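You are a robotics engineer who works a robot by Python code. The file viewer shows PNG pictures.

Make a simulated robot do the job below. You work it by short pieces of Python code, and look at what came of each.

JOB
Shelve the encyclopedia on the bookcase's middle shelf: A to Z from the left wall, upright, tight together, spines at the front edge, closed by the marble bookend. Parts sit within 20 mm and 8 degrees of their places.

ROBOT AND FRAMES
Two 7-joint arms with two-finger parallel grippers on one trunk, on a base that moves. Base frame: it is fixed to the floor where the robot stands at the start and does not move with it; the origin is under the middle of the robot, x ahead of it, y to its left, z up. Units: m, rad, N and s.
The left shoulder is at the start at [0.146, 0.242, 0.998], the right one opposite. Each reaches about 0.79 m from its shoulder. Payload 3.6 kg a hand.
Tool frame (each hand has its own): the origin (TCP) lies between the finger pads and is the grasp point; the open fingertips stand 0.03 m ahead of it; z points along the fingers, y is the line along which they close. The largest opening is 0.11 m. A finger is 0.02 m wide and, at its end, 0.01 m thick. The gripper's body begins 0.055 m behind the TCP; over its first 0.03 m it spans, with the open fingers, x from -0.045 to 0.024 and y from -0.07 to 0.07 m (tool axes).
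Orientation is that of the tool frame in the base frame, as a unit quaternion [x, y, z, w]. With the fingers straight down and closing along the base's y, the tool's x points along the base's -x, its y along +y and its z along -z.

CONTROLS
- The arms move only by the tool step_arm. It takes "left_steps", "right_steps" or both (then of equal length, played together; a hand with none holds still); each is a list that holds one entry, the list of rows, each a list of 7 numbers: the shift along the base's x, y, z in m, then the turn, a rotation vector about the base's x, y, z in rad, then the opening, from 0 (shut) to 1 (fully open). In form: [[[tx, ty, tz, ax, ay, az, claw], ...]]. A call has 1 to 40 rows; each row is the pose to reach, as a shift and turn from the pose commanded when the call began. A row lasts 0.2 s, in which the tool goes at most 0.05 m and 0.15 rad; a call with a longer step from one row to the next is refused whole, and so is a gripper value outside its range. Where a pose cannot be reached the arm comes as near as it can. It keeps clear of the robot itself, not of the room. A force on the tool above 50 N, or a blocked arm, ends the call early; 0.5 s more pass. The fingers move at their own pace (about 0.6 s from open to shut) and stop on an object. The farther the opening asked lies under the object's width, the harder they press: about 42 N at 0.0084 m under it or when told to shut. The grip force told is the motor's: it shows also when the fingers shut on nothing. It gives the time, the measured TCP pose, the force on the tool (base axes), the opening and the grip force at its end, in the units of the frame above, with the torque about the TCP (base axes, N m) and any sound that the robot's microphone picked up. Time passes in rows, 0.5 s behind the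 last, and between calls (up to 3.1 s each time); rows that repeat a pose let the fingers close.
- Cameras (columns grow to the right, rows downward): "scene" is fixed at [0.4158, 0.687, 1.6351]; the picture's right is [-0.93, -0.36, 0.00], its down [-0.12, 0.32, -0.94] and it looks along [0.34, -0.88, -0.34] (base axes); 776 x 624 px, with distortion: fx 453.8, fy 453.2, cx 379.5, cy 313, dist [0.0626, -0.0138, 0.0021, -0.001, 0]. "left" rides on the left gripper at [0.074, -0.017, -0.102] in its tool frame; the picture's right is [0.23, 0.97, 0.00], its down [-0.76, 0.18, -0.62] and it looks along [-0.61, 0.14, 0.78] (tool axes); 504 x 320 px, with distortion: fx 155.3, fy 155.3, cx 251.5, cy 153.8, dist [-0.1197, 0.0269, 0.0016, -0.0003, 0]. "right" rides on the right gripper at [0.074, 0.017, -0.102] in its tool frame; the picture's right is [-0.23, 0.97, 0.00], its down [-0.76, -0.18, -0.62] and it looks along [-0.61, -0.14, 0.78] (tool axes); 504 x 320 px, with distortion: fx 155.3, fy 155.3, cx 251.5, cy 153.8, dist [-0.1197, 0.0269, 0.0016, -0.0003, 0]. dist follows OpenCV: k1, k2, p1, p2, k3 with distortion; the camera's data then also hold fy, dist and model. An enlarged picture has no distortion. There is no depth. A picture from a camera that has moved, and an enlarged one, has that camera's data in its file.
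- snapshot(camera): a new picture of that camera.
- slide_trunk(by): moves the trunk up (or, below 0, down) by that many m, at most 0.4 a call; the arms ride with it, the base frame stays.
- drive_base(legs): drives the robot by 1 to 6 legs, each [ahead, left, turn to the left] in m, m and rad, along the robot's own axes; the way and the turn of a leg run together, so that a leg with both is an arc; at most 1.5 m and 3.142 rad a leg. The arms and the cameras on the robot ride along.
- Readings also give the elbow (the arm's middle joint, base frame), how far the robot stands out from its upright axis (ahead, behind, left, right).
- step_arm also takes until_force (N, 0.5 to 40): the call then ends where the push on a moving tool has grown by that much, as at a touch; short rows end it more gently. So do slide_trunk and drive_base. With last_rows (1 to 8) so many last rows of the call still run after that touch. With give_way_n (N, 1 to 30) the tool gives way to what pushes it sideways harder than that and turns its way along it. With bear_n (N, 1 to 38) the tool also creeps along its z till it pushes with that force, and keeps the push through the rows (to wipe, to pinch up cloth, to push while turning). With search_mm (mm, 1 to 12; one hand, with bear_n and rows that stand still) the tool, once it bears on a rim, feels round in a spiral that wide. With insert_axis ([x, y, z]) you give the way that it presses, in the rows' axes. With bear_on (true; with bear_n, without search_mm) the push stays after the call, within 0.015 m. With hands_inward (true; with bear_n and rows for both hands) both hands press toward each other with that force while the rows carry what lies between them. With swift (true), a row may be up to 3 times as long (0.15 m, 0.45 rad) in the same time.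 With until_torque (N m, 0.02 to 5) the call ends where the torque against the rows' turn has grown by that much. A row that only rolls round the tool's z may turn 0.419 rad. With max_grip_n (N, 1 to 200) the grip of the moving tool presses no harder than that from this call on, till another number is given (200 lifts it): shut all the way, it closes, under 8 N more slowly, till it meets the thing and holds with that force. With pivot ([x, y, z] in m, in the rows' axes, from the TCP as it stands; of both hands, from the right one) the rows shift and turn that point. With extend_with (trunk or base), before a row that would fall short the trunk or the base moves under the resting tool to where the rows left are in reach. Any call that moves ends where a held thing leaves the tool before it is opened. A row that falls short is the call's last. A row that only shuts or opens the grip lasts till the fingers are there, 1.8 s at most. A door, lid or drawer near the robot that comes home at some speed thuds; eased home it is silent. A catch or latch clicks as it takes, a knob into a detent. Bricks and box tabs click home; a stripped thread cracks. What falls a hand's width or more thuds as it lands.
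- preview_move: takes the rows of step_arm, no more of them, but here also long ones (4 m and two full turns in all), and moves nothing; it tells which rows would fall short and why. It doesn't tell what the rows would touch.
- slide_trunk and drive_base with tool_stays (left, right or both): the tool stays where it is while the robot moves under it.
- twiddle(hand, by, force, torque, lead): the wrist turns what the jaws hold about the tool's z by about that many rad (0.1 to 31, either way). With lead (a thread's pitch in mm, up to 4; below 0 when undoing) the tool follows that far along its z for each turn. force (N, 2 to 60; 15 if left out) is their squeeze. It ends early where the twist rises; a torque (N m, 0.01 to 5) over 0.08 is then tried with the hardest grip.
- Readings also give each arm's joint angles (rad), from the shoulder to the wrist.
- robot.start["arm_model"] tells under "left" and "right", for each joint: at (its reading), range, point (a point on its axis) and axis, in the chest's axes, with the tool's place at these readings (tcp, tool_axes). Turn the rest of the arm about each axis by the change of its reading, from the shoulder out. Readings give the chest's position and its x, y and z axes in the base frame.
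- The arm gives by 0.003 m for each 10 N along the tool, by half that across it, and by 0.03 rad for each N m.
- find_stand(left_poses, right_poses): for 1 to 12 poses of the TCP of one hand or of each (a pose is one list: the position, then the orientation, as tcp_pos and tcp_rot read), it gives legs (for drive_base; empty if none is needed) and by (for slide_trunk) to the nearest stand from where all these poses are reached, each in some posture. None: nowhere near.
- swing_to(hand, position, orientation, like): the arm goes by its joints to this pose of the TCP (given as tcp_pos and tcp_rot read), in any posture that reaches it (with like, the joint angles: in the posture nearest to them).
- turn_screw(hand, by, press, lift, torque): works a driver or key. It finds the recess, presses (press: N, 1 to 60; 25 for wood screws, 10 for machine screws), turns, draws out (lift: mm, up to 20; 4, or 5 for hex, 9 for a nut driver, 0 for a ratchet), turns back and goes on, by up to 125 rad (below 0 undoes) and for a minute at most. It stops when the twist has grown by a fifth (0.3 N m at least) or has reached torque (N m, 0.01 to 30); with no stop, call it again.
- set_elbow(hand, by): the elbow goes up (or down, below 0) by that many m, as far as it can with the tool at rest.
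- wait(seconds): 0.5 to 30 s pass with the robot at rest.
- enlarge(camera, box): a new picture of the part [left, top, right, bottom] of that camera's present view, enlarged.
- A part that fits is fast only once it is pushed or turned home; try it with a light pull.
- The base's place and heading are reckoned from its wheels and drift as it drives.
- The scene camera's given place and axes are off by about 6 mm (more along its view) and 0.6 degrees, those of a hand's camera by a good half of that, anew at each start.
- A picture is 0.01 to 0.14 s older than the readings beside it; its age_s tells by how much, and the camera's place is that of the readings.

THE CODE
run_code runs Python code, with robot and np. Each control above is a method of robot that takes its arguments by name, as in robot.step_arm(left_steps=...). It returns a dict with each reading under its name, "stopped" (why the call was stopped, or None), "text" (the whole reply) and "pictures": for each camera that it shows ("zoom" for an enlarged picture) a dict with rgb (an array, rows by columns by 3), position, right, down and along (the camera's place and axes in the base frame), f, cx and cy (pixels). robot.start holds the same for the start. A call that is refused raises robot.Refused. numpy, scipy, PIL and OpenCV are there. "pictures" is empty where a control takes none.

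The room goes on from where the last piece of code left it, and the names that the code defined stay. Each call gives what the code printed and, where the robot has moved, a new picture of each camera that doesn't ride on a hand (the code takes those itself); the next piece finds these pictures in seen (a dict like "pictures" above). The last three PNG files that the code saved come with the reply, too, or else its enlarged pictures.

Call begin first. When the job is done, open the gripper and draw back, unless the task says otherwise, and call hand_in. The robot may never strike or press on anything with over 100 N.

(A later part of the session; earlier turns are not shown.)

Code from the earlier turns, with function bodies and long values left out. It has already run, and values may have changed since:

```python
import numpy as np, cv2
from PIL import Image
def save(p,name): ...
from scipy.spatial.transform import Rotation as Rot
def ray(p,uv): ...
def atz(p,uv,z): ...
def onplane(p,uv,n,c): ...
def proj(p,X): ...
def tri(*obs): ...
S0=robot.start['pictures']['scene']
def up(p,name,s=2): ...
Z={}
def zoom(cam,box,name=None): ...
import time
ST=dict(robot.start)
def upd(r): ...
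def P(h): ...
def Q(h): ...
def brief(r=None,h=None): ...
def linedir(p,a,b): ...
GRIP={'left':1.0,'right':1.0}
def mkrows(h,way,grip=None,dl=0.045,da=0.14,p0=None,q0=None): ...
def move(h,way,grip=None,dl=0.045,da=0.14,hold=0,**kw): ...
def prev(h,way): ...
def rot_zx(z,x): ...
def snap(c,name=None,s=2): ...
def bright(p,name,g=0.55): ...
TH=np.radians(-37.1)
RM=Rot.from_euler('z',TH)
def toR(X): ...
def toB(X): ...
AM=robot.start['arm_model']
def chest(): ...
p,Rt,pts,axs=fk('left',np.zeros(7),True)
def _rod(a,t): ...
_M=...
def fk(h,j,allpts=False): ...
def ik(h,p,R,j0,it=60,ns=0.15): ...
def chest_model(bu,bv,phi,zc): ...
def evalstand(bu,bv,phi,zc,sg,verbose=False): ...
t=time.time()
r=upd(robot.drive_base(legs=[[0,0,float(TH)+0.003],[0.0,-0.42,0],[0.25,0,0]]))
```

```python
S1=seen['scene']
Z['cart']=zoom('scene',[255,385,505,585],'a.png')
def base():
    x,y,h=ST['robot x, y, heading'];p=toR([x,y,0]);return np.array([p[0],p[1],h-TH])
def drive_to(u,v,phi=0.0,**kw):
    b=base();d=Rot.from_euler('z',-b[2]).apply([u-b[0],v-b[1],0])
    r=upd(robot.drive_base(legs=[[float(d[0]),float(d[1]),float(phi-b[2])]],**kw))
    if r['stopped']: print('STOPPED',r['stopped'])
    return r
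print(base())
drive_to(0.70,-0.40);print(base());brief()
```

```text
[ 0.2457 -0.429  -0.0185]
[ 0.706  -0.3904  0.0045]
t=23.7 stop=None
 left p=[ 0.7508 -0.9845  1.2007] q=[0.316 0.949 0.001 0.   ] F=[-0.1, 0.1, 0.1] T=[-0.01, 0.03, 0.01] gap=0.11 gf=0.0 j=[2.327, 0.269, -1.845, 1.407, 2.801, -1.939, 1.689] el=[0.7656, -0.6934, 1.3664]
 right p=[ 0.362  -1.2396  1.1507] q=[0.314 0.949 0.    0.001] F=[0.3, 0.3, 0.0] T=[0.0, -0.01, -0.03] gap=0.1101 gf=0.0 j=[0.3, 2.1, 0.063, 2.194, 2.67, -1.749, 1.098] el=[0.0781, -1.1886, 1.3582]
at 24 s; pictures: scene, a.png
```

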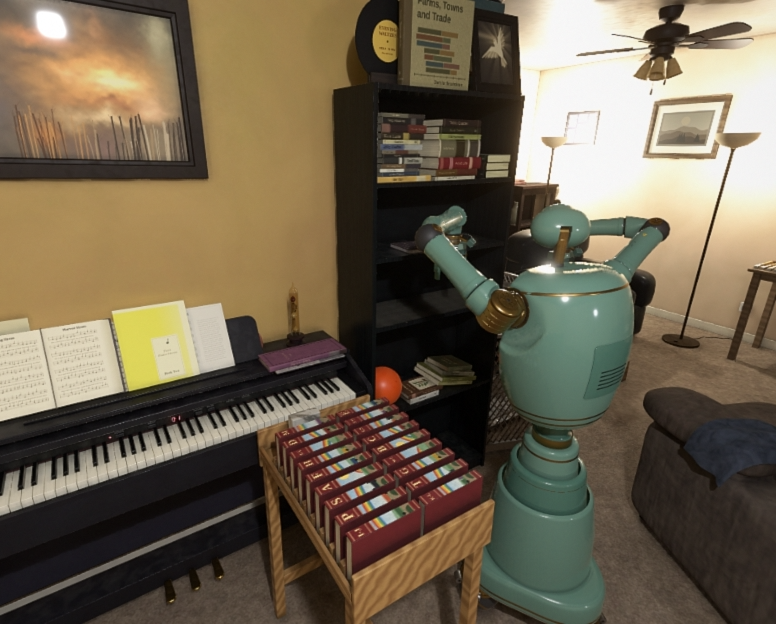

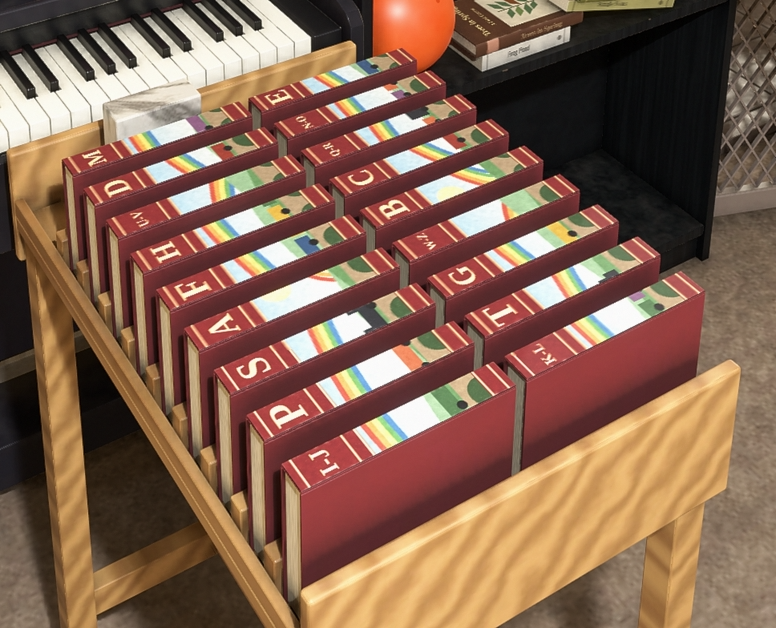

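```python
print('sofa',toR(atz(seen['scene'],(632,503),0)),toR(atz(seen['scene'],(740,620),0)))
def PR(h): return toR(P(h))
def QR(h): return RM.inv()*Q(h)
def cvt(way): return [(None if w[0] is None else toB(w[0]),None if w[1] is None else RM*w[1],*w[2:]) for w in way]
def mv(h,way,**kw): return move(h,cvt(way),**kw)
def pv(h,way): return prev(h,cvt(way))['text']
def show(h='left'):
    q=QR(h).as_matrix()
    print(f"t={ST['time_s']} {h} p={PR(h)} x={q[:,0].round(3)} z={q[:,2].round(3)} F={toR(ST[h+'_wrist_force']).round(1)} T={toR(ST[h+'_torque']).round(2)} gap={ST[h+'_finger_gap']} gf={ST[h+'_grip_force']} j={ST[h+'_joint angles']} el={toR(ST[h+'_elbow']).round(2)}")
show()
for sg in(1,-1):
    qp=rot_zx([0,0,-1],[0,sg,0]);qs=rot_zx([1,0,0],[0,0,sg])
    print(sg,pv('left',[([1.1,-0.1,1.15],None),([0.9,0.25,1.1],qp),([0.8,0.35,0.85],qp),([0.8,0.35,1.07],qp),([1.15,-0.1,1.05],qs),([1.36,-0.1,1.03],qs)]))
```

```text
sofa [ 0.8014 -1.1876  0.    ] [ 0.2799 -0.965   0.    ]
t=23.7 left p=[ 1.1927 -0.3323  1.2007] x=[-1.    -0.005  0.001] z=[-0.001  0.002 -1.   ] F=[-0.1  0.   0.1] T=[-0.03  0.02  0.01] gap=0.11 gf=0.0 j=[2.327, 0.269, -1.845, 1.407, 2.801, -1.939, 1.689] el=[ 1.03 -0.09  1.37]
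1 left hand would fall short: row 19, 20, 21, 22 (row 19: joint 4 at its end (1 is at the shoulder); short by 0.065 m and 0.262 rad; another posture of the arm reaches the last pose; with extend_with the robot looks for a place from which the rows are in reach)
-1 left hand would fall short: row 19, 20, 21, 22, 23, 24, 25 (row 19: joint 4 at its end (1 is at the shoulder); short by 0.064 m and 0.244 rad; another posture of the arm reaches the last pose; with extend_with the robot looks for a place from which the rows are in reach)
at 24 s; pictures: scene
```

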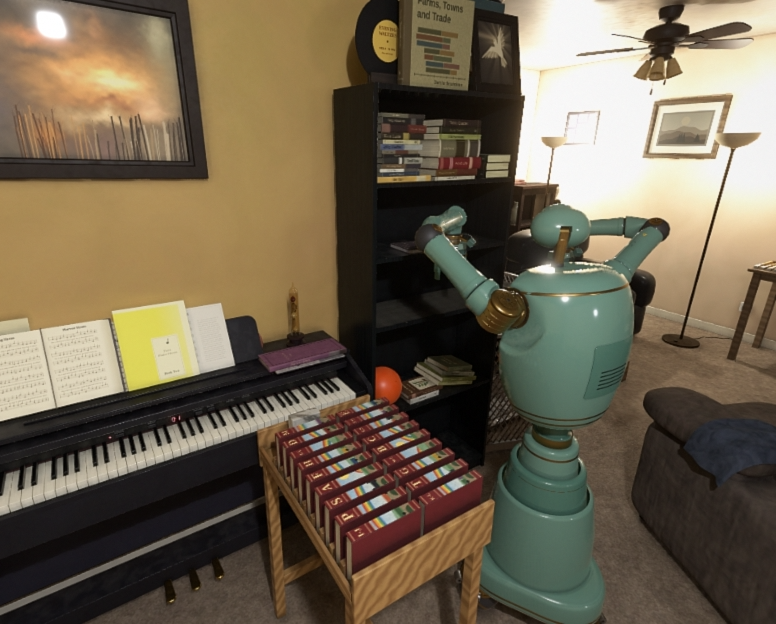

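```python
QP={sg:rot_zx([0,0,-1],[0,sg,0]) for sg in(1,-1)};QS={sg:rot_zx([1,0,0],[0,0,sg]) for sg in(1,-1)}
mv('left',[([1.1,-0.1,1.15],None),([0.87,0.25,1.1],QP[-1])]);show()
def roomcam(p):
    p=dict(p)
    for k in('position','right','down','along'): p[k]=toR(np.array(p[k],float))
    return p
L1=roomcam(snap('left','a.png'))
```

```text
t=29.0 left p=[0.8686 0.2491 1.0993] x=[-0.005 -1.    -0.   ] z=[ 0.  0. -1.] F=[0.7 0.6 0.6] T=[0.02 0.01 0.03] gap=0.11 gf=0.1 j=[1.593, 2.183, -1.234, 1.789, 2.496, -2.246, 2.0] el=[0.62 0.12 1.22]
at 29 s; pictures: scene, a.png
```

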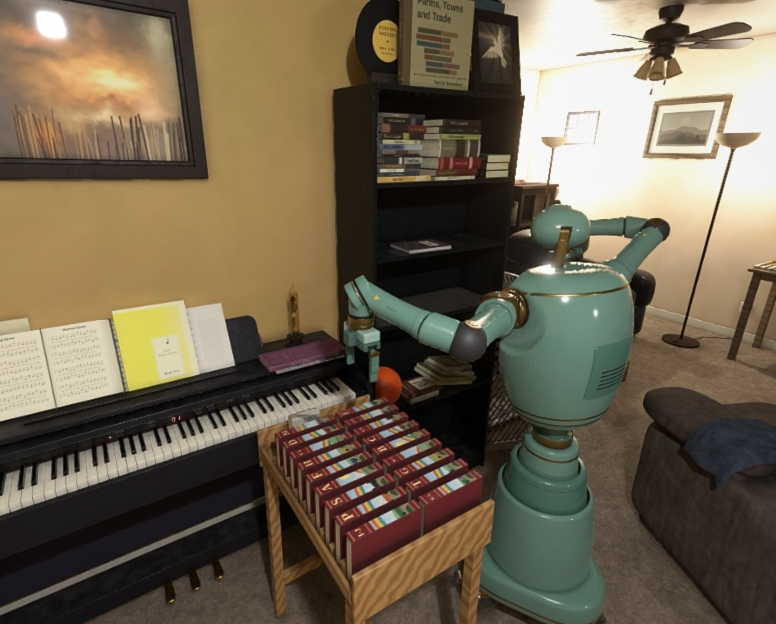

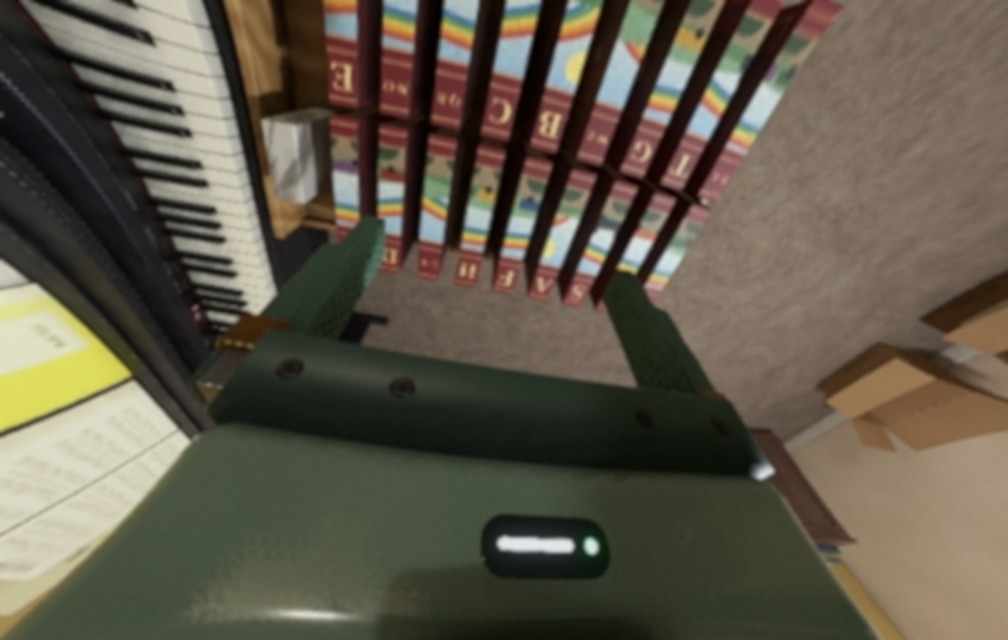

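```python
def zr(cam,box,name=None): return roomcam(zoom(cam,box,name))
def zoom_on(cam,pts,margin=6,name=None,ref=None):
    ref=roomcam(snap(cam)) if ref is None else ref
    uv=proj(ref,pts);lo=uv.min(0)-margin;hi=uv.max(0)+margin
    H,W=ref['rgb'].shape[:2]
    return zr(cam,[max(0,lo[0]),max(0,lo[1]),min(W,hi[0]),min(H,hi[1])],name)
def ortho(p,o,ex,ey,w,h,res=0.0005):
    """image x along ex, y (down) along ey, from origin o"""
    nx=int(round(w/res));ny=int(round(h/res))
    X,Y=np.meshgrid(np.arange(nx)*res,np.arange(ny)*res)
    pts=np.array(o,float)+X[...,None]*np.array(ex,float)+Y[...,None]*np.array(ey,float)
    uv=proj(p,pts.reshape(-1,3)).reshape(ny,nx,2).astype(np.float32)
    return cv2.remap(p['rgb'].astype(np.uint8),uv[...,0],uv[...,1],cv2.INTER_CUBIC)
mv('left',[([0.80,0.15,1.08],QP[-1])],hold=1);show()
L2=zr('left',[150,15,390,165],'a.png')
mv('left',[([0.95,0.15,1.08],QP[-1])],hold=1);show()
L3=zr('left',[150,15,390,165],'b.png')
print(L2['f'],L2['rgb'].shape)
```

```text
t=30.4 left p=[0.8006 0.1515 1.081 ] x=[ 0.008 -1.    -0.003] z=[ 0.004  0.003 -1.   ] F=[-0.   0.7 -0.2] T=[ 0.    0.01 -0.01] gap=0.11 gf=0.1 j=[1.672, 2.531, -1.292, 2.257, 2.519, -2.176, 2.082] el=[0.53 0.05 1.21]
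t=31.9 left p=[0.9495 0.1502 1.0806] x=[-0.005 -1.     0.003] z=[ 0.001 -0.003 -1.   ] F=[-0.  -0.1  0.2] T=[ 0.02 -0.02 -0.03] gap=0.11 gf=0.1 j=[1.484, 2.035, -1.182, 2.073, 2.457, -2.079, 2.337] el=[0.66 0.14 1.24]
282.9 (319, 504, 3)
at 32 s; pictures: scene, a.png, b.png
```

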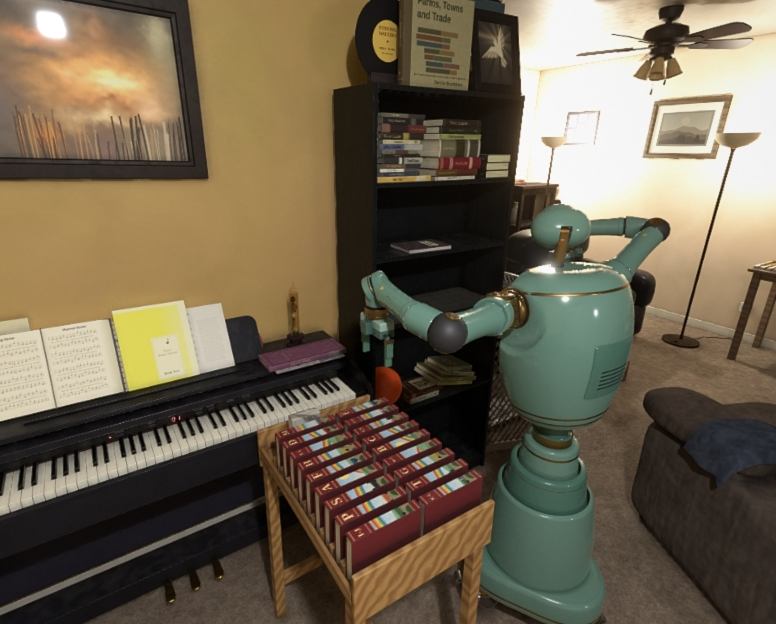

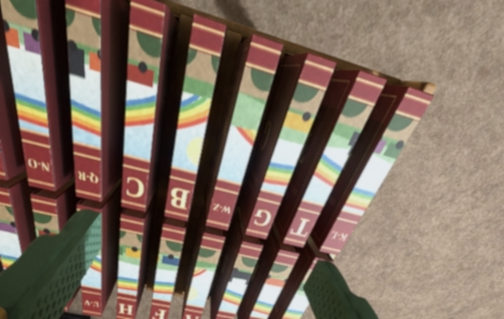

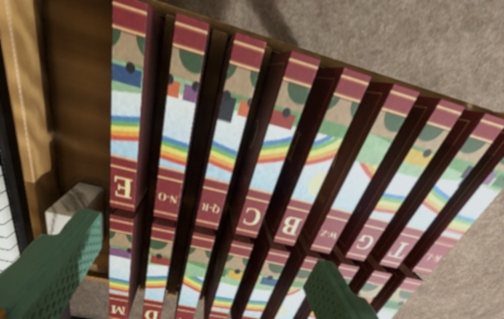

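```python
def gray(a): return cv2.cvtColor(a,cv2.COLOR_RGB2GRAY).astype(np.float32)
def ncc(a,b):
    a=a-a.mean();b=b-b.mean();return float((a*b).sum()/np.sqrt((a*a).sum()*(b*b).sum()))
for z in np.arange(0.82,0.89,0.004):
    a=ortho(L2,[0.68,0.23,z],[1,0,0],[0,-1,0],0.3,0.15,0.001);b=ortho(L3,[0.68,0.23,z],[1,0,0],[0,-1,0],0.3,0.15,0.001)
    print(round(z,3),round(ncc(gray(a),gray(b)),3),end=' | ')
```

```text
0.82 0.631 | 0.824 0.738 | 0.828 0.843 | 0.832 0.934 | 0.836 0.962 | 0.84 0.887 | 0.844 0.754 | 0.848 0.617 | 0.852 0.484 | 0.856 0.354 | 0.86 0.229 | 0.864 0.109 | 0.868 -0.019 | 0.872 -0.161 | 0.876 -0.3 | 0.88 -0.431 | 0.884 -0.52 | 0.888 -0.549 |
at 32 s; pictures: none, as the robot has not moved
```

```python
ZT=0.835
def tiles(cam,pts_list,ref=None,margin=3):
    ref=roomcam(snap(cam)) if ref is None else ref
    return [zoom_on(cam,pts,margin,ref=ref) for pts in pts_list]
def mosaic(cam,o,ex,ey,w,h,nx=2,ny=2,res=0.0005):
    o=np.array(o,float);ex=np.array(ex,float);ey=np.array(ey,float)
    ref=roomcam(snap(cam));out=ortho(ref,o,ex,ey,w,h,res);ts=[]
    for i in range(nx):
        for j in range(ny):
            c=[o+ex*w*(i+a)/nx+ey*h*(j+b)/ny for a in(0,.5,1) for b in(0,.5,1)]
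            try: t=zoom_on(cam,c,3,ref=ref)
            except Exception as e: continue
            ts.append(t)
            im=ortho(t,o,ex,ey,w,h,res);H,W=im.shape[:2]
            sl=(slice(H*j//ny,H*(j+1)//ny),slice(W*i//nx,W*(i+1)//nx))
            m=im[sl].sum(2)>0;m=cv2.erode(m.astype(np.uint8),np.ones((5,5)))>0
            out[sl][m]=im[sl][m]
    return out,ts
def grid(im,x0,sx,y0,sy,res,step=0.05,name=None,lines=False):
    im=im.copy();H,W=im.shape[:2]
    xs=x0+sx*res*np.array([0,W]);ys=y0+sy*res*np.array([0,H])
    for x in np.arange(np.ceil(xs.min()/0.01),xs.max()/0.01)*0.01:
        px=int(round((x-x0)/sx/res));big=abs(x/step-round(x/step))<1e-3
        cv2.line(im,(px,0),(px,(H if lines else 16) if big else 7),(0,255,255),1)
        if big: cv2.putText(im,f'{x:.2f}',(px+2,28),0,0.45,(0,255,0),1)
    for y in np.arange(np.ceil(ys.min()/0.01),ys.max()/0.01)*0.01:
        py=int(round((y-y0)/sy/res));big=abs(y/step-round(y/step))<1e-3
        cv2.line(im,(0,py),((W if lines else 16) if big else 7,py),(0,255,255),1)
        if big: cv2.putText(im,f'{y:.2f}',(18,py+4),0,0.45,(0,255,0),1)
    if name: Image.fromarray(im).save(name)
    return im
mv('left',[([0.87,0.31,1.12],QP[-1])],hold=1);show()
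M1,T1=mosaic('left',[0.54,0.50,ZT],[1,0,0],[0,-1,0],0.68,0.30,3,1)
grid(M1,0.54,1,0.50,-1,0.0005,name='a.png')
mv('left',[([0.87,0.13,1.12],QP[-1])],hold=1);show()
M2,T2=mosaic('left',[0.54,0.32,ZT],[1,0,0],[0,-1,0],0.68,0.30,3,1)
grid(M2,0.54,1,0.32,-1,0.0005,name='b.png');
```

```text
t=33.5 left p=[0.8709 0.3083 1.1196] x=[-0.005 -1.     0.005] z=[ 0.002 -0.005 -1.   ] F=[ 0.2  0.1 -0.5] T=[ 0.02 -0.03  0.01] gap=0.11 gf=0.0 j=[1.557, 2.059, -1.162, 1.477, 2.501, -2.358, 1.881] el=[0.65 0.14 1.23]
t=34.8 left p=[0.8681 0.1312 1.1204] x=[ 0.004 -1.    -0.006] z=[-0.004  0.006 -1.   ] F=[-0.1  0.4  0. ] T=[-0.    0.02  0.02] gap=0.11 gf=0.0 j=[1.471, 2.318, -1.065, 2.231, 2.642, -2.15, 2.299] el=[0.59 0.1  1.25]
at 35 s; pictures: scene, a.png, b.png
```

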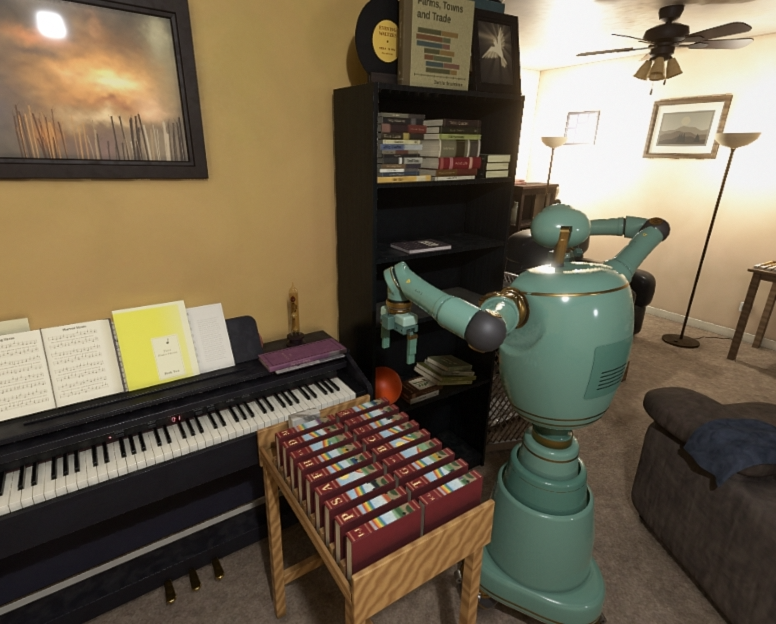

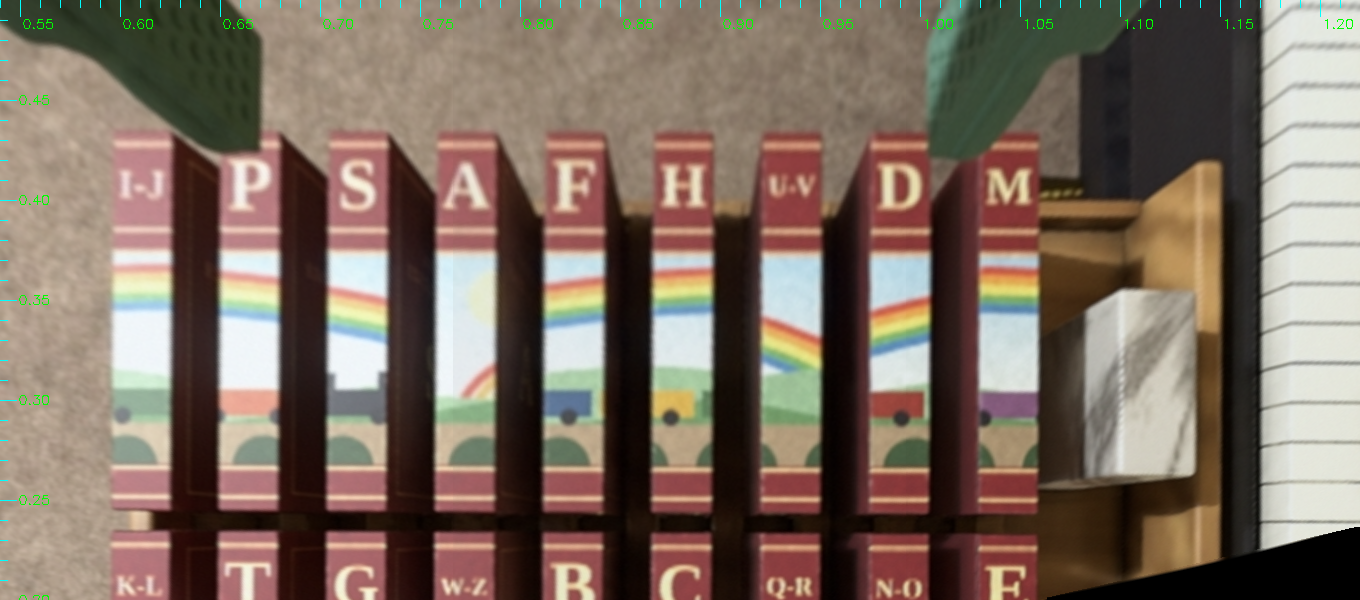

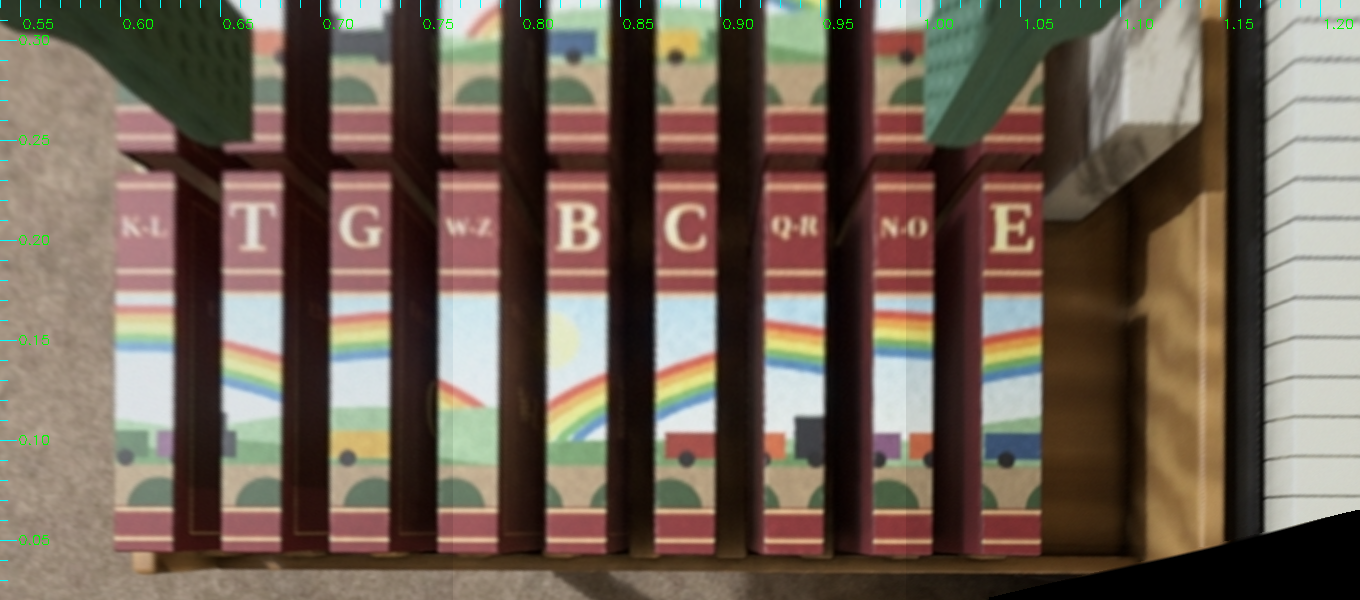

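```python
def wpath(W0,q0,W1,q1,n,L=0.19):
    rv=(q1*q0.inv()).as_rotvec();out=[]
    for i in range(1,n+1):
        q=Rot.from_rotvec(rv*i/n)*q0;W=np.array(W0)+(np.array(W1)-np.array(W0))*i/n
        out.append((W+L*q.as_matrix()[:,2],q))
    return out
qy=rot_zx([0,0,-1],[1,0,0])
qv=rot_zx([1,0,-0.35],[0,0,1])
qm=rot_zx([0,0,-1],[-1,0,0])
for first in (qy,qm):
    way=[([0.95,0.2,1.08],first),([1.0,0.2,1.05],QP[1])]
    print(pv('left',way))
    way+=wpath([1.0,0.2,1.24],QP[1],[1.04,0.0,1.13],qv,4)
    print(pv('left',way))
```

```text
left hand would fall short: row 8, 9, 10, 11, 12 (row 8: joint 2, 5, 7 at its end (1 is at the shoulder); short by 0.011 m and 0.279 rad; another posture of the arm reaches the last pose; with extend_with the robot looks for a place from which the rows are in reach)
left hand would fall short: row 8, 9, 10, 11, 12, 13, 14, 15, 16, 17 (row 8: joint 2, 5, 7 at its end (1 is at the shoulder); short by 0.011 m and 0.279 rad; another posture of the arm reaches the last pose; with extend_with the robot looks for a place from which the rows are in reach)
left hand would fall short: row 12 (row 12: joint 5, 7 at its end (1 is at the shoulder); short by 0.003 m and 1.379 rad; another posture of the arm reaches the last pose; with extend_with the robot looks for a place from which the rows are in reach)
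left hand would fall short: row 12, 13, 14, 15, 16, 17 (row 12: joint 5, 7 at its end (1 is at the shoulder); short by 0.003 m and 1.379 rad; another posture of the arm reaches the last pose; with extend_with the robot looks for a place from which the rows are in reach)
at 35 s; pictures: scene
```

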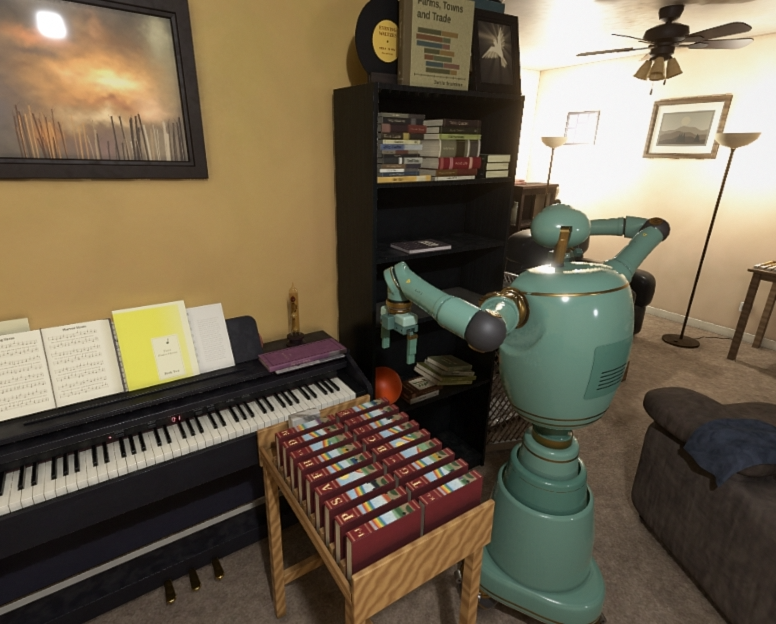

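```python
def chestR():
    c,C=chest();return toR(c),RM.inv().as_matrix()@C
def track(way,j0,cC=None,h='left',verbose=True,it=12):
    c,C=chestR() if cC is None else cC;j=np.array(j0,float);worst=9;js=[]
    for w in way:
        j,e,mg=ik(h,C.T@(np.array(w[0])-c),C.T@w[1].as_matrix(),j,it=it)
        el=C@fk(h,j,True)[2][3]+c
        if verbose: print(np.round(w[0],2),j.round(2),round(e,3),round(mg,2),el.round(2))
        worst=min(worst,mg if e<0.002 else -e);js.append(j)
    return worst,js
c,C=chestR()
sols=[]
rng=np.random.default_rng(0)
for k in range(25):
    j,e,mg=ik('left',C.T@(np.array([0.8,0.34,0.84])-c),C.T@QP[1].as_matrix(),rng.uniform(_M['left']['lo'],_M['left']['hi']),it=80)
    if e<1e-3 and not any(np.abs(j-s).max()<0.5 for s in sols): sols.append(j);print(j.round(2),round(mg,2))
way=[([0.8,0.34,z],QP[1]) for z in(0.84,0.94,1.03)]+wpath([0.8,0.34,1.22],QP[1],[1.0,0.15,1.15],QS[1],6)+wpath([1.0,0.15,1.15],QS[1],[1.01,-0.1,1.04],QS[1],4)+[([1.33,-0.1,1.03],QS[1])]
for s in sols:
    print();track(way,s)
```

```text
[-0.5   0.77  1.14  1.26  1.56 -2.02 -1.88] 0.65
[-0.91  0.92  1.    1.27 -2.32  1.62  0.25] 0.25
[ 1.07  0.76  1.98  1.27  1.45  1.81 -1.13] 0.59
[ 0.24  1.84 -1.53  1.27 -0.43  0.69  0.04] 0.72
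[ 1.69  0.99  2.17  1.27 -1.44 -1.19  2.83] 0.17

[0.8  0.34 0.84] [-0.5   0.78  1.14  1.26  1.57 -2.02 -1.88] 0.0 0.65 [0.66 0.09 1.03]
[0.8  0.34 0.94] [-0.72  0.87  1.34  1.41  1.9  -2.29 -1.62] 0.0 0.43 [0.64 0.11 1.07]
[0.8  0.34 1.03] [-0.97  0.96  1.59  1.43  2.22 -2.49 -1.41] 0.0 0.18 [0.63 0.12 1.13]
[0.87 0.34 1.03] [-0.65  0.93  1.46  1.59  1.9  -2.26 -1.69] 0.0 0.5 [0.66 0.12 1.08]
[0.95 0.33 1.04] [-0.41  0.89  1.31  1.72  1.66 -1.99 -1.97] 0.0 0.75 [0.69 0.11 1.04]
[1.03 0.31 1.06] [-0.24  0.84  1.17  1.82  1.49 -1.69 -2.24] 0.0 0.7 [0.71 0.1  1.02]
[1.09 0.27 1.09] [-0.17  0.82  1.02  1.89  1.38 -1.35 -2.5 ] 0.0 0.5 [0.73 0.09 1.01]
[1.15 0.22 1.12] [-0.23  0.88  0.88  1.95  1.31 -0.91 -2.75] 0.0 0.25 [0.72 0.11 1.02]
[1.19 0.15 1.15] [-0.58  1.15  0.84  1.98  0.99 -0.24 -2.71] 0.0 0.29 [0.71 0.14 1.1 ]
[1.19 0.09 1.12] [-0.43  1.08  0.61  2.14  0.41 -0.38 -2.18] 0.0 0.37 [0.72 0.13 1.07]
[1.19 0.02 1.1 ] [-0.26  1.02  0.33  2.26  0.12 -0.56 -1.92] 0.0 0.25 [0.74 0.12 1.04]
[ 1.2  -0.04  1.07] [-0.08  0.96  0.01  2.33 -0.09 -0.76 -1.77] 0.0 0.18 [0.76 0.11 1.02]
[ 1.2  -0.1   1.04] [ 0.09  0.85 -0.3   2.34 -0.24 -0.92 -1.71] 0.0 0.18 [0.79 0.08 0.98]
[ 1.33 -0.1   1.03] [ 0.57  0.74 -0.58  1.86 -0.23 -0.76 -1.72] 0.0 0.66 [0.9  0.05 0.99]

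[0.8  0.34 0.84] [-0.91  0.92  1.    1.27 -2.32  1.62  0.25] 0.0 0.25 [0.63 0.11 1.1 ]
[0.8  0.34 0.94] [-1.04  0.91  1.33  1.41 -2.46  1.97  0.13] 0.0 0.11 [0.62 0.11 1.13]
[0.8  0.34 1.03] [-1.15  0.96  1.62  1.43 -2.6   2.28 -0.04] 0.003 0.0 [0.62 0.12 1.16]
[0.87 0.34 1.03] [-0.97  0.95  1.51  1.59 -2.5   1.96  0.08] 0.0 0.18 [0.63 0.12 1.12]
[0.95 0.33 1.04] [-0.8   0.94  1.39  1.72 -2.44  1.67  0.13] 0.0 0.36 [0.65 0.12 1.1 ]
[1.03 0.31 1.06] [-0.65  0.94  1.25  1.82 -2.38  1.37  0.15] 0.0 0.48 [0.66 0.12 1.08]
[1.09 0.27 1.09] [-0.51  0.94  1.09  1.89 -2.33  1.07  0.12] 0.0 0.53 [0.69 0.12 1.06]
[1.15 0.22 1.12] [-0.36  0.95  0.91  1.95 -2.27  0.79  0.03] 0.0 0.57 [0.71 0.12 1.04]
[1.19 0.15 1.15] [-0.22  0.96  0.71  1.98 -2.1   0.51 -0.18] 0.0 0.54 [0.74 0.12 1.04]
[1.19 0.09 1.12] [-0.06  0.74  0.57  2.14 -2.45  0.68 -0.13] 0.0 0.37 [0.75 0.07 0.98]
[1.19 0.02 1.1 ] [ 0.07  0.43  0.47  2.26 -2.68  0.87 -0.31] 0.0 0.18 [ 0.78 -0.01  0.92]
[ 1.2  -0.04  1.07] [ 0.12  0.08  0.4   2.33 -2.83  0.96 -0.57] 0.0 0.03 [ 0.79 -0.11  0.89]
[ 1.2  -0.1   1.04] [ 0.09 -0.22  0.32  2.34 -2.86  0.91 -0.79] 0.015 0.0 [ 0.79 -0.21  0.89]
[ 1.33 -0.1   1.03] [ 0.45 -0.2   0.33  1.86 -2.86  0.76 -0.84] 0.015 0.0 [ 0.9  -0.2   0.91]

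[0.8  0.34 0.84] [ 1.07  0.76  1.98  1.27  1.45  1.81 -1.13] 0.0 0.59 [0.93 0.08 1.06]
[0.8  0.34 0.94] [ 1.43  0.81  1.76  1.41  1.15  1.89 -1.28] 0.0 0.81 [0.96 0.1  1.14]
[0.8  0.34 1.03] [ 1.82  0.82  1.51  1.43  0.88  1.9  -1.3 ] 0.0 0.96 [0.96 0.1  1.22]
[0.87 0.34 1.03] [ 1.94  0.68  1.58  1.59  1.16  1.7  -1.45] 0.0 0.93 [0.99 0.07 1.25]
[0.95 0.33 1.04] [ 2.03  0.55  1.67  1.72  1.42  1.63 -1.69] 0.0 0.8 [1.01 0.04 1.27]
[1.03 0.31 1.06] [ 2.07  0.43  1.75  1.82  1.65  1.69 -2.  ] 0.0 0.7 [1.03 0.01 1.29]
[1.09 0.27 1.09] [ 2.04  0.31  1.82  1.89  1.81  1.89 -2.31] 0.0 0.62 [ 1.05 -0.03  1.29]
[1.15 0.22 1.12] [ 1.94  0.16  1.83  1.95  1.92  2.22 -2.6 ] 0.0 0.4 [ 1.07 -0.07  1.26]
[1.19 0.15 1.15] [ 1.56 -0.03  1.61  1.98  2.27  2.56 -2.58] 0.0 0.31 [ 1.08 -0.13  1.15]
[1.19 0.09 1.12] [ 1.39 -0.24  1.57  2.14  2.54  2.43 -2.39] 0.0 0.17 [ 1.07 -0.19  1.1 ]
[1.19 0.02 1.1 ] [ 1.42 -0.4   1.69  2.27  2.64  2.32 -2.44] 0.03 0.0 [ 1.06 -0.24  1.11]
[ 1.2  -0.04  1.07] [ 1.69 -0.4   2.09  2.36  2.6   2.3  -2.79] 0.104 0.0 [ 1.07 -0.25  1.18]
[ 1.2  -0.1   1.04] [ 1.94 -0.4   2.53  2.35  2.67  2.26 -3.  ] 0.102 0.0 [ 1.06 -0.26  1.24]
[ 1.33 -0.1   1.03] [ 1.97 -0.4   2.54  1.86  2.84  1.66 -2.96] 0.027 0.0 [ 1.06 -0.26  1.25]

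[0.8  0.34 0.84] [ 0.19  1.84 -1.5   1.27 -0.39  0.68  0.02] 0.0 0.72 [0.77 0.16 1.25]
[0.8  0.34 0.94] [ 0.19  2.1  -1.49  1.41 -0.41  0.82 -0.03] 0.0 0.46 [0.77 0.13 1.33]
[0.8  0.34 1.03] [ 0.21  2.29 -1.47  1.43 -0.47  1.03 -0.09] 0.0 0.27 [0.76 0.1  1.38]
[0.87 0.34 1.03] [ 0.35  2.31 -1.37  1.59 -0.47  0.67 -0.04] 0.0 0.25 [0.74 0.1  1.38]
[0.95 0.33 1.04] [ 0.48  2.29 -1.28  1.72 -0.5   0.34 -0.02] 0.0 0.27 [0.72 0.1  1.37]
[1.03 0.31 1.06] [ 0.58  2.23 -1.21  1.82 -0.55  0.06 -0.05] 0.0 0.33 [0.71 0.11 1.36]
[1.09 0.27 1.09] [ 0.7   2.14 -1.16  1.9  -0.62 -0.17 -0.13] 0.0 0.43 [0.7  0.13 1.33]
[1.15 0.22 1.12] [ 0.85  2.01 -1.15  1.95 -0.77 -0.33 -0.21] 0.0 0.55 [0.71 0.14 1.29]
[1.19 0.15 1.15] [ 0.98  1.87 -1.18  1.98 -1.04 -0.45 -0.21] 0.0 0.54 [0.73 0.16 1.25]
[1.19 0.09 1.12] [ 0.88  1.81 -1.14  2.14 -0.68 -0.65 -0.54] 0.0 0.37 [0.75 0.16 1.24]
[1.19 0.02 1.1 ] [ 0.79  1.67 -1.1   2.26 -0.46 -0.87 -0.75] 0.0 0.25 [0.78 0.16 1.21]
[ 1.2  -0.04  1.07] [ 0.74  1.47 -1.09  2.33 -0.33 -1.08 -0.92] 0.0 0.18 [0.81 0.16 1.16]
[ 1.2  -0.1   1.04] [ 0.7   1.23 -1.1   2.34 -0.29 -1.26 -1.06] 0.0 0.18 [0.85 0.14 1.1 ]
[ 1.33 -0.1   1.03] [ 0.91  0.95 -1.08  1.86 -0.28 -0.94 -1.24] 0.0 0.66 [0.92 0.09 1.06]

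[0.8  0.34 0.84] [ 1.69  0.99  2.17  1.27 -1.43 -1.19  2.83] 0.0 0.17 [0.92 0.12 1.18]
[0.8  0.34 0.94] [ 1.99  0.89  1.81  1.41 -1.46 -1.36  2.87] 0.0 0.13 [0.94 0.11 1.24]
[0.8  0.34 1.03] [ 2.16  0.81  1.55  1.43 -1.47 -1.57  2.97] 0.0 0.03 [0.94 0.1  1.28]
[0.87 0.34 1.03] [ 2.23  0.69  1.64  1.59 -1.29 -1.39  2.61] 0.0 0.39 [0.97 0.07 1.31]
[0.95 0.33 1.04] [ 2.29  0.58  1.74  1.72 -1.03 -1.33  2.24] 0.0 0.68 [0.98 0.04 1.33]
[1.03 0.31 1.06] [ 2.31  0.48  1.84  1.82 -0.71 -1.42  1.94] 0.0 0.66 [0.99 0.02 1.34]
[1.09 0.27 1.09] [ 2.31  0.39  1.93  1.89 -0.4  -1.62  1.73] 0.0 0.62 [ 1.01 -0.01  1.35]
[1.15 0.22 1.12] [ 2.31  0.3   2.04  1.95 -0.12 -1.87  1.58] 0.0 0.52 [ 1.02 -0.03  1.35]
[1.19 0.15 1.15] [ 2.34  0.25  2.18  1.98  0.08 -2.13  1.43] 0.0 0.39 [ 1.02 -0.05  1.36]
[1.19 0.09 1.12] [ 2.31  0.14  2.3   2.14  0.25 -2.21  1.37] 0.0 0.26 [ 1.04 -0.08  1.35]
[1.19 0.02 1.1 ] [ 2.25  0.02  2.45  2.26  0.47 -2.3   1.35] 0.0 0.11 [ 1.05 -0.12  1.34]
[ 1.2  -0.04  1.07] [ 2.14 -0.19  2.57  2.33  0.8  -2.38  1.46] 0.001 0.0 [ 1.06 -0.19  1.31]
[ 1.2  -0.1   1.04] [ 2.03 -0.4   2.57  2.35  1.06 -2.29  1.53] 0.056 0.0 [ 1.06 -0.26  1.27]
[ 1.33 -0.1   1.03] [ 1.99 -0.4   2.57  1.86  0.68 -1.66  1.14] 0.013 0.0 [ 1.06 -0.26  1.26]
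at 35 s; pictures: none, as the robot has not moved
```

```python
def mkrows(h,way,grip=None,dl=0.045,da=0.14,p0=None,q0=None):
    p0=P(h) if p0 is None else p0; q0=Q(h) if q0 is None else q0
    rows=[];pc,qc=p0,q0;g=GRIP[h] if grip is None else grip;last=np.zeros(3)
    for w in way:
        p=pc if w[0] is None else np.array(w[0],float); q=qc if w[1] is None else w[1]
        if len(w)>2 and w[2] is not None: g=w[2]
        dl_=w[3] if len(w)>3 else dl
        rv=(q*qc.inv()).as_rotvec()
        n=max(1,int(np.ceil(max(np.linalg.norm(p-pc)/dl_,np.linalg.norm(rv)/da)-1e-9)))
        for i in range(1,n+1):
            pi=pc+(p-pc)*i/n;qi=Rot.from_rotvec(rv*i/n)*qc
            a=(qi*q0.inv()).as_rotvec();na=np.linalg.norm(a)
            if na>1e-6:
                b=a*(na-2*np.pi)/na
                if np.linalg.norm(b-last)<np.linalg.norm(a-last): a=b
            last=a
            rows.append([float(x) for x in [*(pi-p0),*a,g]])
        pc,qc=p,q
    return rows
def solve(p,q,j0,h='left',it=40,ns=0.15):
    c,C=chestR();return ik(h,C.T@(np.array(p)-c),C.T@q.as_matrix(),j0,it=it,ns=ns)
def swing(p,q,like,h='left'):
    r=upd(robot.swing_to(hand=h,position=[float(x) for x in toB(p)],orientation=[float(x) for x in (RM*q).as_quat()],like=[float(x) for x in like]))
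    if r['stopped']: print('STOPPED',r['stopped'])
    return r
j,e,mg=solve([0.9,0.28,1.06],QP[1],[0.21,2.2,-1.47,1.43,-0.47,1.03,-0.09]);print(j,e,mg)
c,C=chestR();j0=np.array(ST['left_joint angles'])
for s in np.linspace(0,1,8): print((C@fk('left',j0+(j-j0)*s)[0]+c).round(2),end=' ')
r=swing([0.9,0.28,1.06],QP[1],j);show()
way=wpath([0.9,0.28,1.25],QP[1],[1.02,0.12,1.16],qv,5)+[([1.19,-0.1,1.08],qv)]
print(pv('left',way))
```

```text
[ 0.605   2.2753 -1.1199  1.6443 -1.2718  1.2923  0.5757] 3.203936111033422e-16 0.29037045518577775
[0.87 0.13 1.12] [0.92 0.21 1.13] [0.97 0.29 1.17] [1.02 0.33 1.22] [1.06 0.31 1.23] [1.07 0.27 1.18] [1.01 0.26 1.1 ] [0.9  0.28 1.06] t=39.8 left p=[0.8998 0.2797 1.0584] x=[-0.001  1.    -0.001] z=[-0.003 -0.001 -1.   ] F=[ 0.2  0.1 -0.7] T=[-0.   -0.01  0.03] gap=0.11 gf=0.0 j=[0.621, 2.267, -1.121, 1.639, -1.293, 1.309, 0.578] el=[0.7  0.11 1.36]
every row is in reach
at 40 s; pictures: scene
```

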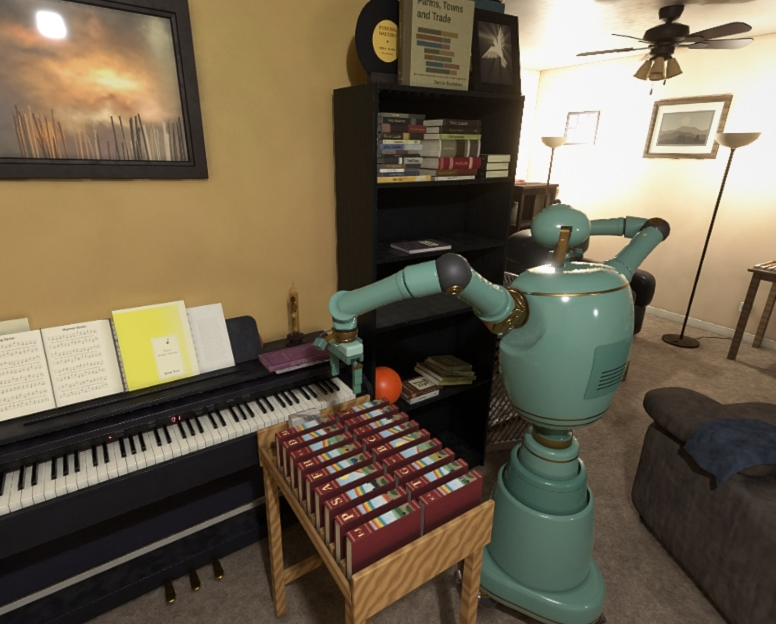

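```python
mv('left',[([0.87,0.34,1.10],QP[1])],hold=2);show()
M3,T3=mosaic('left',[0.54,0.50,ZT],[1,0,0],[0,-1,0],0.68,0.30,3,1)
grid(M3,0.54,1,0.50,-1,0.0005,name='a.png')
way=wpath([0.9,0.28,1.25],QP[1],[1.02,0.12,1.16],qv,5)+[([1.19,-0.1,1.08],qv)]
mv('left',way,hold=1);show()
L4=roomcam(snap('left','b.png'))
```

```text
t=40.8 left p=[0.8691 0.3417 1.101 ] x=[-0.003  1.     0.002] z=[ 0.005  0.002 -1.   ] F=[-0.2  0.2  1. ] T=[ 0.   -0.02 -0.02] gap=0.11 gf=0.0 j=[0.59, 2.244, -1.129, 1.326, -1.25, 1.499, 0.251] el=[0.7  0.11 1.36]
t=46.4 left p=[ 1.1917 -0.1     1.0798] x=[ 0.333 -0.005  0.943] z=[ 0.943  0.001 -0.333] F=[-0.   0.4  1.1] T=[-0.    0.04  0.  ] gap=0.11 gf=0.0 j=[-0.494, 2.33, 0.164, 2.485, 0.312, -1.312, -0.438] el=[0.93 0.07 1.35]
at 46 s; pictures: scene, a.png, b.png
```

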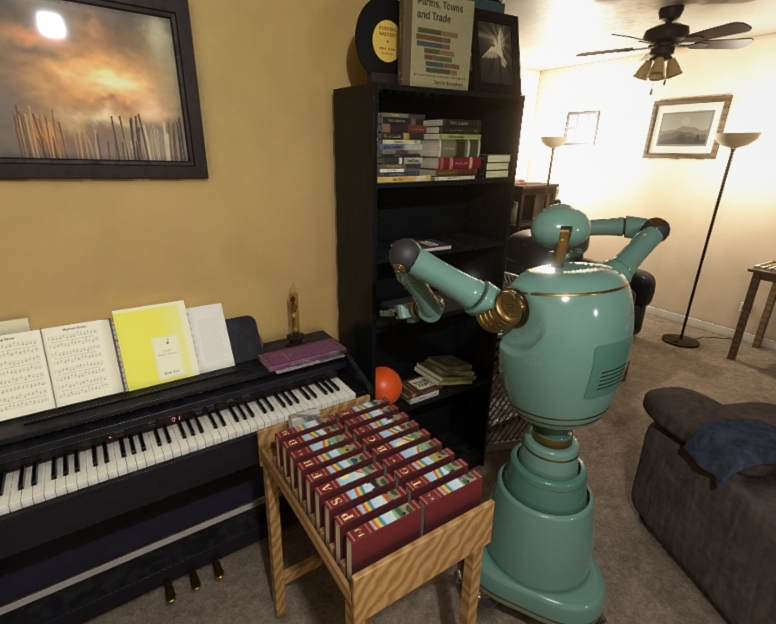

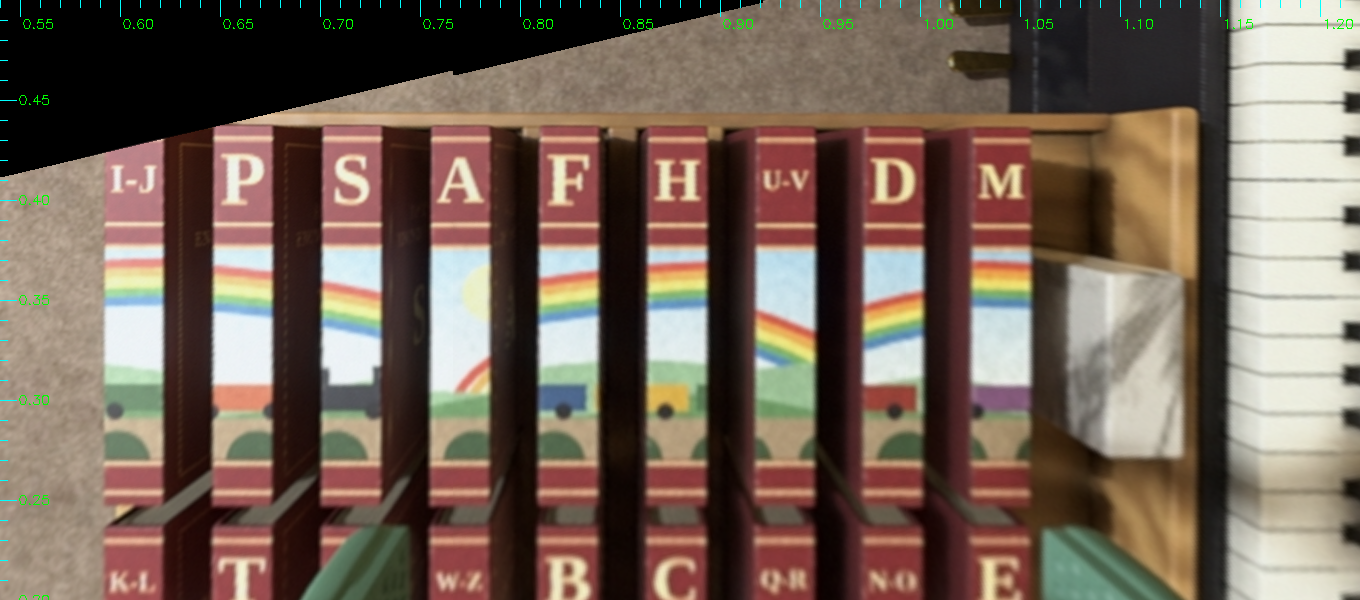

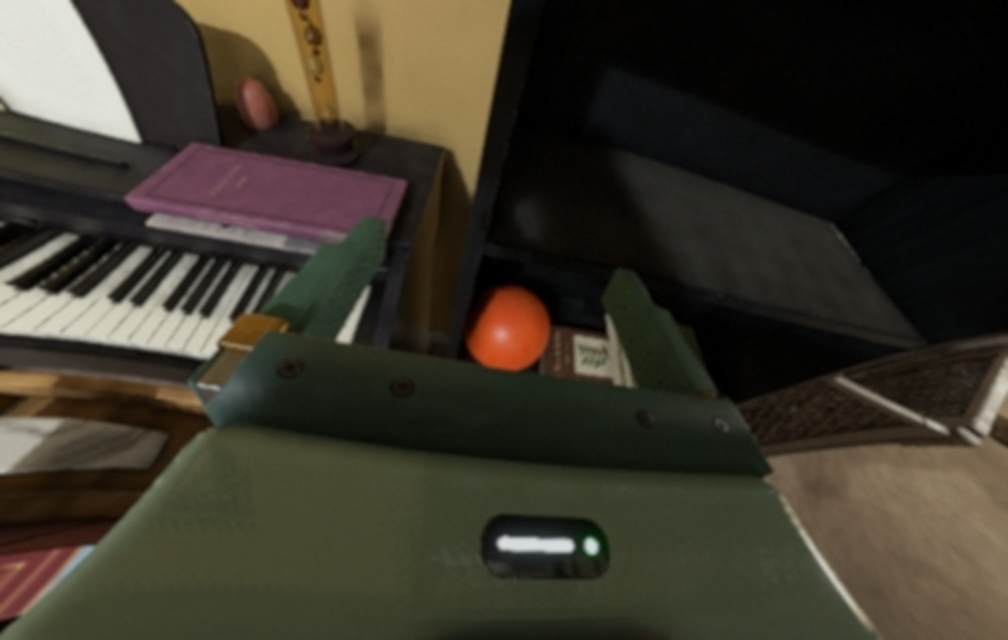

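```python
def bright(p,name,g=0.5,s=2):
    im=Image.fromarray((255*(p['rgb']/255.)**g).astype(np.uint8));im.resize((im.width*s,im.height*s),Image.BICUBIC).save(name)
mv('left',[([1.22,-0.17,1.06],qv)],hold=2);show()
L5=zr('left',[170,70,330,170]);bright(L5,'a.png')
mv('left',[([1.22,-0.27,1.06],qv)],hold=2);show()
L6=zr('left',[130,60,290,160]);bright(L6,'b.png')
```

```text
t=47.8 left p=[ 1.2195 -0.1726  1.0603] x=[0.325 0.001 0.946] z=[ 0.946  0.003 -0.325] F=[-0.5 -0.   0.7] T=[ 0.03 -0.01 -0.03] gap=0.11 gf=0.1 j=[-0.874, 2.429, 0.585, 2.377, 0.546, -1.55, -0.454] el=[0.99 0.04 1.31]
t=49.0 left p=[ 1.2189 -0.2563  1.0617] x=[ 0.338 -0.001  0.941] z=[ 0.941 -0.005 -0.338] F=[-0.1 -0.8  0.7] T=[-0.   -0.03  0.02] gap=0.11 gf=0.0 j=[-1.145, 2.56, 0.993, 2.313, 0.829, -1.824, -0.522] el=[1.04 0.   1.26]
at 49 s; pictures: scene, a.png, b.png
```

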